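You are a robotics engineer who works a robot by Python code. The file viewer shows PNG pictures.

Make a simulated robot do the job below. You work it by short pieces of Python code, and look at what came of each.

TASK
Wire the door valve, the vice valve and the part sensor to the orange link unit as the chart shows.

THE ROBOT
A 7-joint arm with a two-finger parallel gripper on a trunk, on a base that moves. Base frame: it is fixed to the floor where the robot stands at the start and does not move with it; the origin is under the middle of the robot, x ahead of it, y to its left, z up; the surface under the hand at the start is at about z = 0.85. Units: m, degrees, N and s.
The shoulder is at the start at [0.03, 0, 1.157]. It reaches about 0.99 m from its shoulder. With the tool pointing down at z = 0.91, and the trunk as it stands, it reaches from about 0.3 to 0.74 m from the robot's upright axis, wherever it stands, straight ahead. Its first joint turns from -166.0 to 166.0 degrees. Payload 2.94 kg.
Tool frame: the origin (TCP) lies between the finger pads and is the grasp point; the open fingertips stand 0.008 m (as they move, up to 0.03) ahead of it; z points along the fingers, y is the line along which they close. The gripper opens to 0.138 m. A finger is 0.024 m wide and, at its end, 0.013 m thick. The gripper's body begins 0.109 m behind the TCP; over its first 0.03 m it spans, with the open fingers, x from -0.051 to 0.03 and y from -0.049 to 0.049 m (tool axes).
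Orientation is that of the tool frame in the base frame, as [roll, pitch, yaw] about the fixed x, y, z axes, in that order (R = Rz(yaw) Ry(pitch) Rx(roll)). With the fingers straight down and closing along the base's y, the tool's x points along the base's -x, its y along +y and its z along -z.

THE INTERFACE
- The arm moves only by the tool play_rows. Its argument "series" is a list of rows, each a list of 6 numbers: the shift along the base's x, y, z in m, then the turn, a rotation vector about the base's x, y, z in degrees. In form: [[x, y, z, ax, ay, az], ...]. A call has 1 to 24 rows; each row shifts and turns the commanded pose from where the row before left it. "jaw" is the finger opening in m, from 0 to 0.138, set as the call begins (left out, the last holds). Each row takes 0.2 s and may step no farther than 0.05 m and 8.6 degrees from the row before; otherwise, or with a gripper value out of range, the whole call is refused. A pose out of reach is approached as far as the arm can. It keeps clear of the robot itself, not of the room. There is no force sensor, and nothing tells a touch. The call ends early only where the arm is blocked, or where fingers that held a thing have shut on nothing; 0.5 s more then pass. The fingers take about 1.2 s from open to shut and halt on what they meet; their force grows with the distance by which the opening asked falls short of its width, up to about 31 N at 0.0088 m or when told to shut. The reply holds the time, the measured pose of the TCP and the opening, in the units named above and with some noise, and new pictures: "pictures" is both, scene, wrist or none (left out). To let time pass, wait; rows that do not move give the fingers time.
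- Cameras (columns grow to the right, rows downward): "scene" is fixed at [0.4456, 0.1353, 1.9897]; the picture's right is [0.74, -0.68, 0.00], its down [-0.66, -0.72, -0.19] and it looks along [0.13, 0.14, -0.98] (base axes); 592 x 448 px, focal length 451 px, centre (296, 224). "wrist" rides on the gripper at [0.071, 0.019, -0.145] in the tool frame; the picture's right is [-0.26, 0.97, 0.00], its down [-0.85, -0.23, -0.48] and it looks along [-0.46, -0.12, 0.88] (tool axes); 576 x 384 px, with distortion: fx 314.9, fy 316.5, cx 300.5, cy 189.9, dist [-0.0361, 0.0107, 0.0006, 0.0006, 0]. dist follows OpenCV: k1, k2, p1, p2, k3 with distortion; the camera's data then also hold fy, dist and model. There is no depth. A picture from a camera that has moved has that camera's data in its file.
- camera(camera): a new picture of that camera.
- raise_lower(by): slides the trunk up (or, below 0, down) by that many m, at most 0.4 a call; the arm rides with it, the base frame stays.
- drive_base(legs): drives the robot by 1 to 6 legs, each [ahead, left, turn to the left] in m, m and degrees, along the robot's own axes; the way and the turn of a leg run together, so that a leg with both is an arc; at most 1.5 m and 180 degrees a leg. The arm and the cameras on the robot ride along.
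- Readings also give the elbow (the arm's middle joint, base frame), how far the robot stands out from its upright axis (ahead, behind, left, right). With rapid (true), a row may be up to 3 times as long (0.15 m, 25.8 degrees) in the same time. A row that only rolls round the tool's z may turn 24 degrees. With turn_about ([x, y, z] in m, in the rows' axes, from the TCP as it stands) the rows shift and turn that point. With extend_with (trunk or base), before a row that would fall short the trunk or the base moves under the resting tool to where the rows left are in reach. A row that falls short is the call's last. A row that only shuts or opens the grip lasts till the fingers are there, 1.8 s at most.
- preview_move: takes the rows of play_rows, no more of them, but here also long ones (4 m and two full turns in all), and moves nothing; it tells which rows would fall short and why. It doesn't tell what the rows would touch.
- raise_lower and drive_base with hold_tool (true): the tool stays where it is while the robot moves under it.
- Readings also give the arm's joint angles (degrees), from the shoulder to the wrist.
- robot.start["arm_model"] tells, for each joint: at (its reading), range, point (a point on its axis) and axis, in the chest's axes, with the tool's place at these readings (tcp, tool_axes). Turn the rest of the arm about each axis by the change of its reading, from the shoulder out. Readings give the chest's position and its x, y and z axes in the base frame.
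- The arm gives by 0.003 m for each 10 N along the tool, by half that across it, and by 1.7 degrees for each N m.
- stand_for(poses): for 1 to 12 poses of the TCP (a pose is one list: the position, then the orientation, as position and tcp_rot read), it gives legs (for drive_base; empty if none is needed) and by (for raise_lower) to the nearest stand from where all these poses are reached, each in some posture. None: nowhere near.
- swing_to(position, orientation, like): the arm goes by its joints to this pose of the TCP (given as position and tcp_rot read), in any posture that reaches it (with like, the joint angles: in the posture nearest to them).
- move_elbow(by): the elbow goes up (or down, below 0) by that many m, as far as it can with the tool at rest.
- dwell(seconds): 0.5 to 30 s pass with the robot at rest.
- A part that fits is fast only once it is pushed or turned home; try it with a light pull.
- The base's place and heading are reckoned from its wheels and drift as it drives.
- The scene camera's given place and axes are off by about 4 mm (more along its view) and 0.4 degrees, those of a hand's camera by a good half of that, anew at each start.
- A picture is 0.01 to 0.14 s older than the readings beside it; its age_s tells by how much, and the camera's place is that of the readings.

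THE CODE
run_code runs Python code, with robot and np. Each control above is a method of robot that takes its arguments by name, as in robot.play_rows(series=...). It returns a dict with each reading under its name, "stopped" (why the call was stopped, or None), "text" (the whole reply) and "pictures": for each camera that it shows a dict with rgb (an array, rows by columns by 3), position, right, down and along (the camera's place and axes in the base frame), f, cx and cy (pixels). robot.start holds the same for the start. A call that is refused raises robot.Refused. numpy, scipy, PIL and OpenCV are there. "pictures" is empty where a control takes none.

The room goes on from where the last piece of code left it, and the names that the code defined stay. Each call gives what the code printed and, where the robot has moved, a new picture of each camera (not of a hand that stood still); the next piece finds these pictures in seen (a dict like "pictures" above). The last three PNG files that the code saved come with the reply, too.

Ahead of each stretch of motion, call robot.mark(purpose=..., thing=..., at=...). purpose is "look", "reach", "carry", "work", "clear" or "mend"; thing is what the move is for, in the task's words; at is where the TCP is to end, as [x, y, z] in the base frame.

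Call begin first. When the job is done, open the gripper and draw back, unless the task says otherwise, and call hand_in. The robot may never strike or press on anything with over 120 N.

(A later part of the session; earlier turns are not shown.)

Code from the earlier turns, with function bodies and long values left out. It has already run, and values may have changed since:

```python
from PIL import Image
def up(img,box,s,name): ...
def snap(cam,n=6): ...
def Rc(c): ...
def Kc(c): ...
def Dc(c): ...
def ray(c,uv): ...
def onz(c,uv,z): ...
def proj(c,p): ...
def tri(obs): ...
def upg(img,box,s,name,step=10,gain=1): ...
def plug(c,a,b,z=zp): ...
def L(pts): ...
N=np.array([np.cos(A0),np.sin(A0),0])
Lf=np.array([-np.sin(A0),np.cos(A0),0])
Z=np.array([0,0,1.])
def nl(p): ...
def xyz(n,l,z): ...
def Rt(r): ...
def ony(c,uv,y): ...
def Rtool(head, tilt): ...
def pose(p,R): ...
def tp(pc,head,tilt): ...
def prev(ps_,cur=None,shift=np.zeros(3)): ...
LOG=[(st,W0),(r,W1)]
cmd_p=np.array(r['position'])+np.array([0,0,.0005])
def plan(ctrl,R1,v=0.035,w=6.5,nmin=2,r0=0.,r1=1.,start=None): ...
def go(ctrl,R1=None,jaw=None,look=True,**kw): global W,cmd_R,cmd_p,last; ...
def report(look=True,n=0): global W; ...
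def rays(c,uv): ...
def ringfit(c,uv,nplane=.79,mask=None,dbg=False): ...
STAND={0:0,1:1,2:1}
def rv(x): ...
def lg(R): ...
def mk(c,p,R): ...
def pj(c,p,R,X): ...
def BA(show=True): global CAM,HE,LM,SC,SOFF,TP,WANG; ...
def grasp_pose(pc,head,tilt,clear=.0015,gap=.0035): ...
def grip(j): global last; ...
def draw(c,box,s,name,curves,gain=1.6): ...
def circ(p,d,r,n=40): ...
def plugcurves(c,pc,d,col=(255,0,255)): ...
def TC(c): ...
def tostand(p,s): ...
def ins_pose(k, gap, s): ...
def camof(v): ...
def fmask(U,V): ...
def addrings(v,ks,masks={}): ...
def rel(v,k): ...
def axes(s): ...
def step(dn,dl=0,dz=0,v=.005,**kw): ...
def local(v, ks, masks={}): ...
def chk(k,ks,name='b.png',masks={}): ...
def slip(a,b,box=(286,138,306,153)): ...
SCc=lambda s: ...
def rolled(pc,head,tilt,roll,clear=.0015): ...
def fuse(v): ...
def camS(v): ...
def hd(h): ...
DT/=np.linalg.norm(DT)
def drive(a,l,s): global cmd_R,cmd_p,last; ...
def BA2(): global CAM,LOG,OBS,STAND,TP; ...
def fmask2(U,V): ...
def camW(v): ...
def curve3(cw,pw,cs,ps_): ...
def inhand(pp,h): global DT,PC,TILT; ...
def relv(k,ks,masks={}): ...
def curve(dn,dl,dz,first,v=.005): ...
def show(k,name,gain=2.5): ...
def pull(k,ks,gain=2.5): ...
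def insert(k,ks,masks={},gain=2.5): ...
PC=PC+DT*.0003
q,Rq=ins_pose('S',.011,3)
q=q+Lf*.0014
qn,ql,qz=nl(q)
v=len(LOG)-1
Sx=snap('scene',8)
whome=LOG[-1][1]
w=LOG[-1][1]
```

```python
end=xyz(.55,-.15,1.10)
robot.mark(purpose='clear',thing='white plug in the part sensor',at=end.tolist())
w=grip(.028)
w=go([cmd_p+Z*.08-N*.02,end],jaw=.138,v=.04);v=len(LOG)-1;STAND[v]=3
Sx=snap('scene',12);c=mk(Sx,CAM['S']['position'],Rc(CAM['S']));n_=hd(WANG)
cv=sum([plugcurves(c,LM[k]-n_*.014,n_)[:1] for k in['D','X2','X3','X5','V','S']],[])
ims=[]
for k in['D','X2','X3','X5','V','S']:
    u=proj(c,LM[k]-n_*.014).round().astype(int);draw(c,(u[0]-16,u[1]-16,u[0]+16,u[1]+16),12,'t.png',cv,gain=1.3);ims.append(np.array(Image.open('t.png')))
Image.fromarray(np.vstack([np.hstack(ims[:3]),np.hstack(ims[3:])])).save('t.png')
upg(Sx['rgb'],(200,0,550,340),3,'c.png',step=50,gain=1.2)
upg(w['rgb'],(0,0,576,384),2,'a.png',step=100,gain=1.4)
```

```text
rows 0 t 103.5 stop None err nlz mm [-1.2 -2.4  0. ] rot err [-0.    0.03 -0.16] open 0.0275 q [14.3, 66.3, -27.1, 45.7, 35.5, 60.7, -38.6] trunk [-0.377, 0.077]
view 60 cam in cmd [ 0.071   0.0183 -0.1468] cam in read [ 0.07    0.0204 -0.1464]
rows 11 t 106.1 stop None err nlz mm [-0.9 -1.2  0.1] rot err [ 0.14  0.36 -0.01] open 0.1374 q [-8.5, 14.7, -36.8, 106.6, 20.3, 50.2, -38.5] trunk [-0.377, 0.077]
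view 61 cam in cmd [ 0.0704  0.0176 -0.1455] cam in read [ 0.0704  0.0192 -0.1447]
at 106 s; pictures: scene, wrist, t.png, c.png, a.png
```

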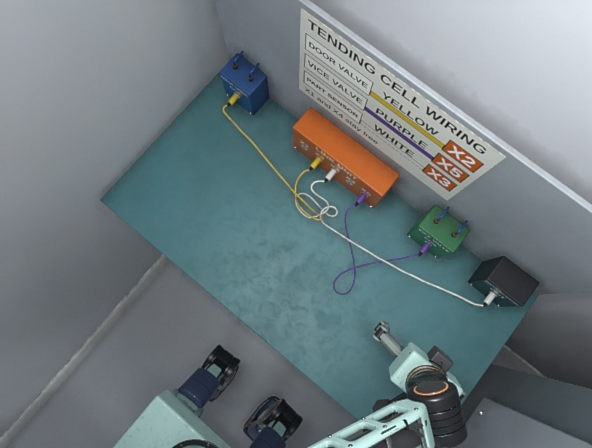

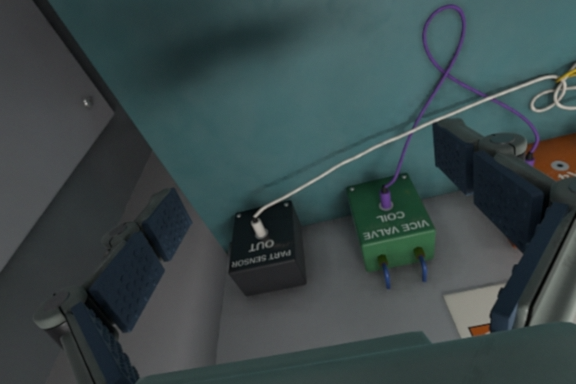

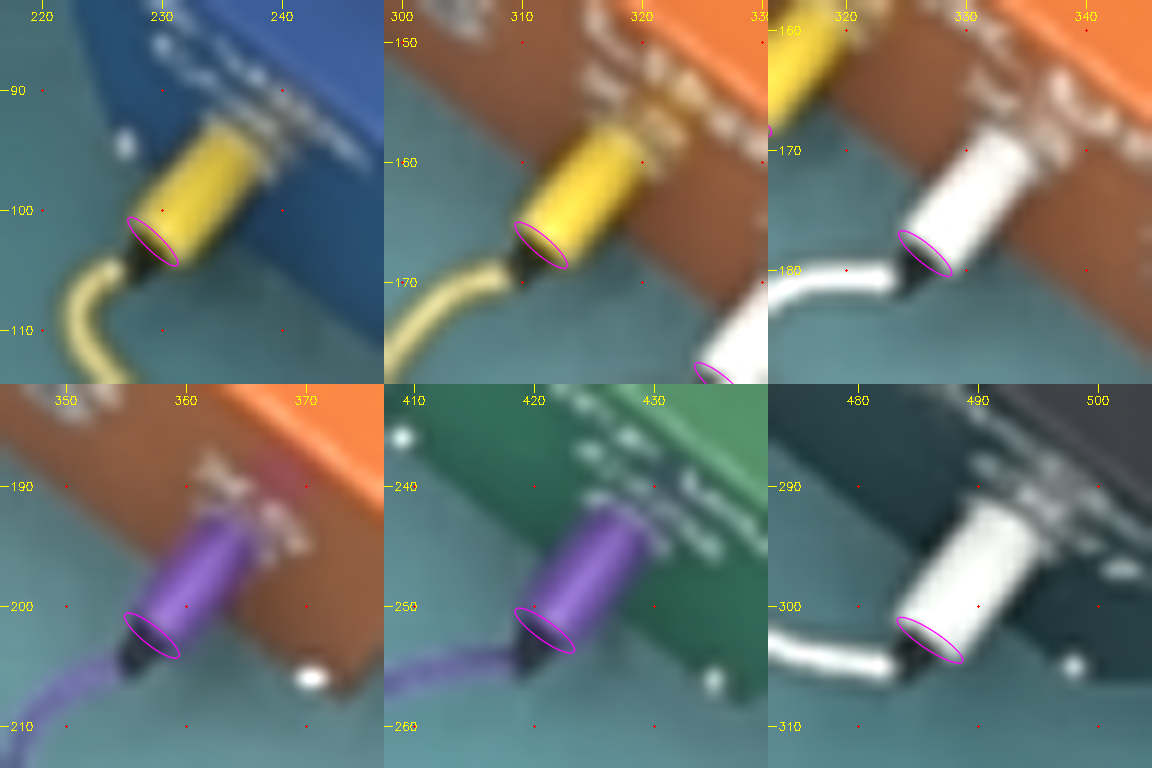

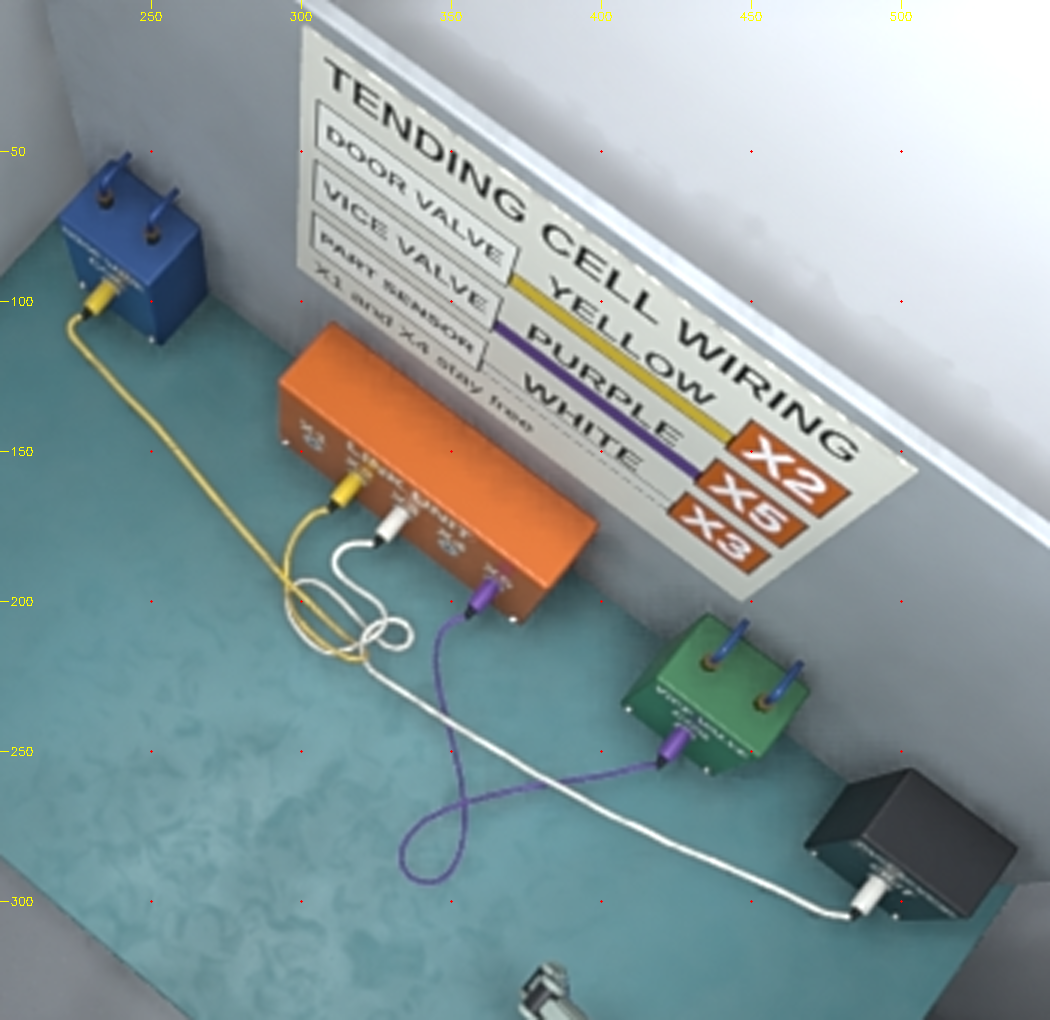

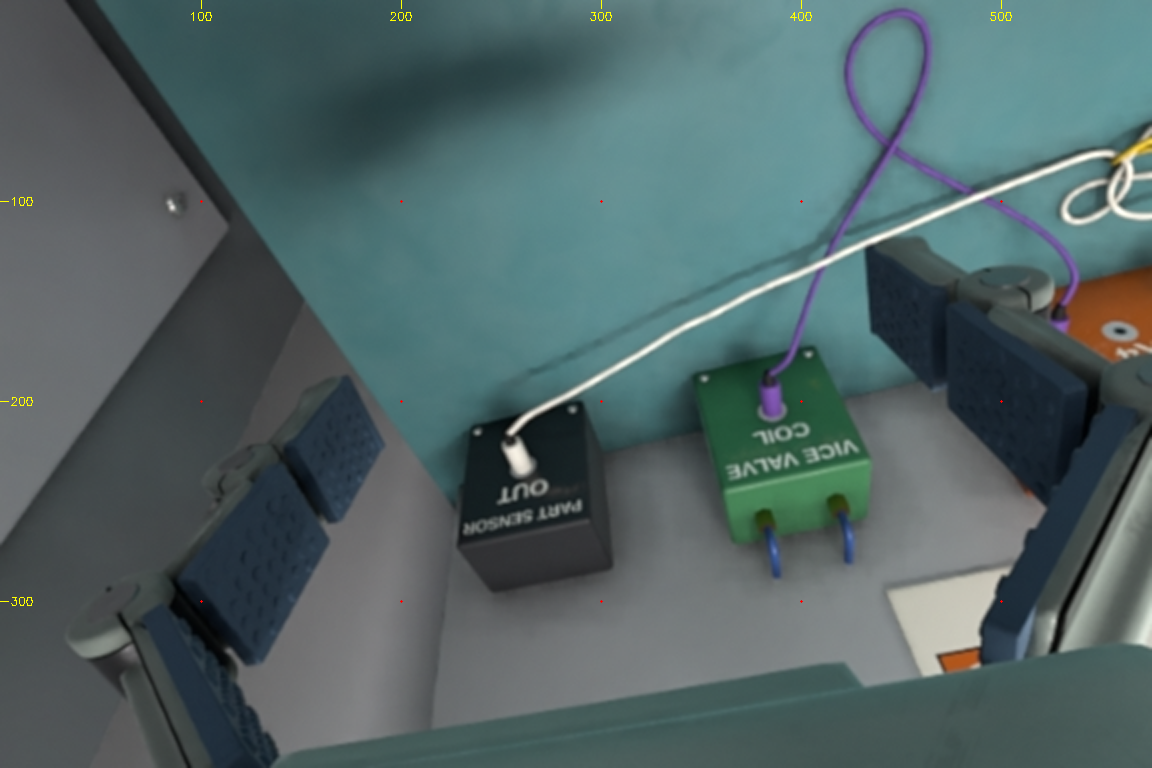

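Request:
hand_in()

```text
Handed in.
```

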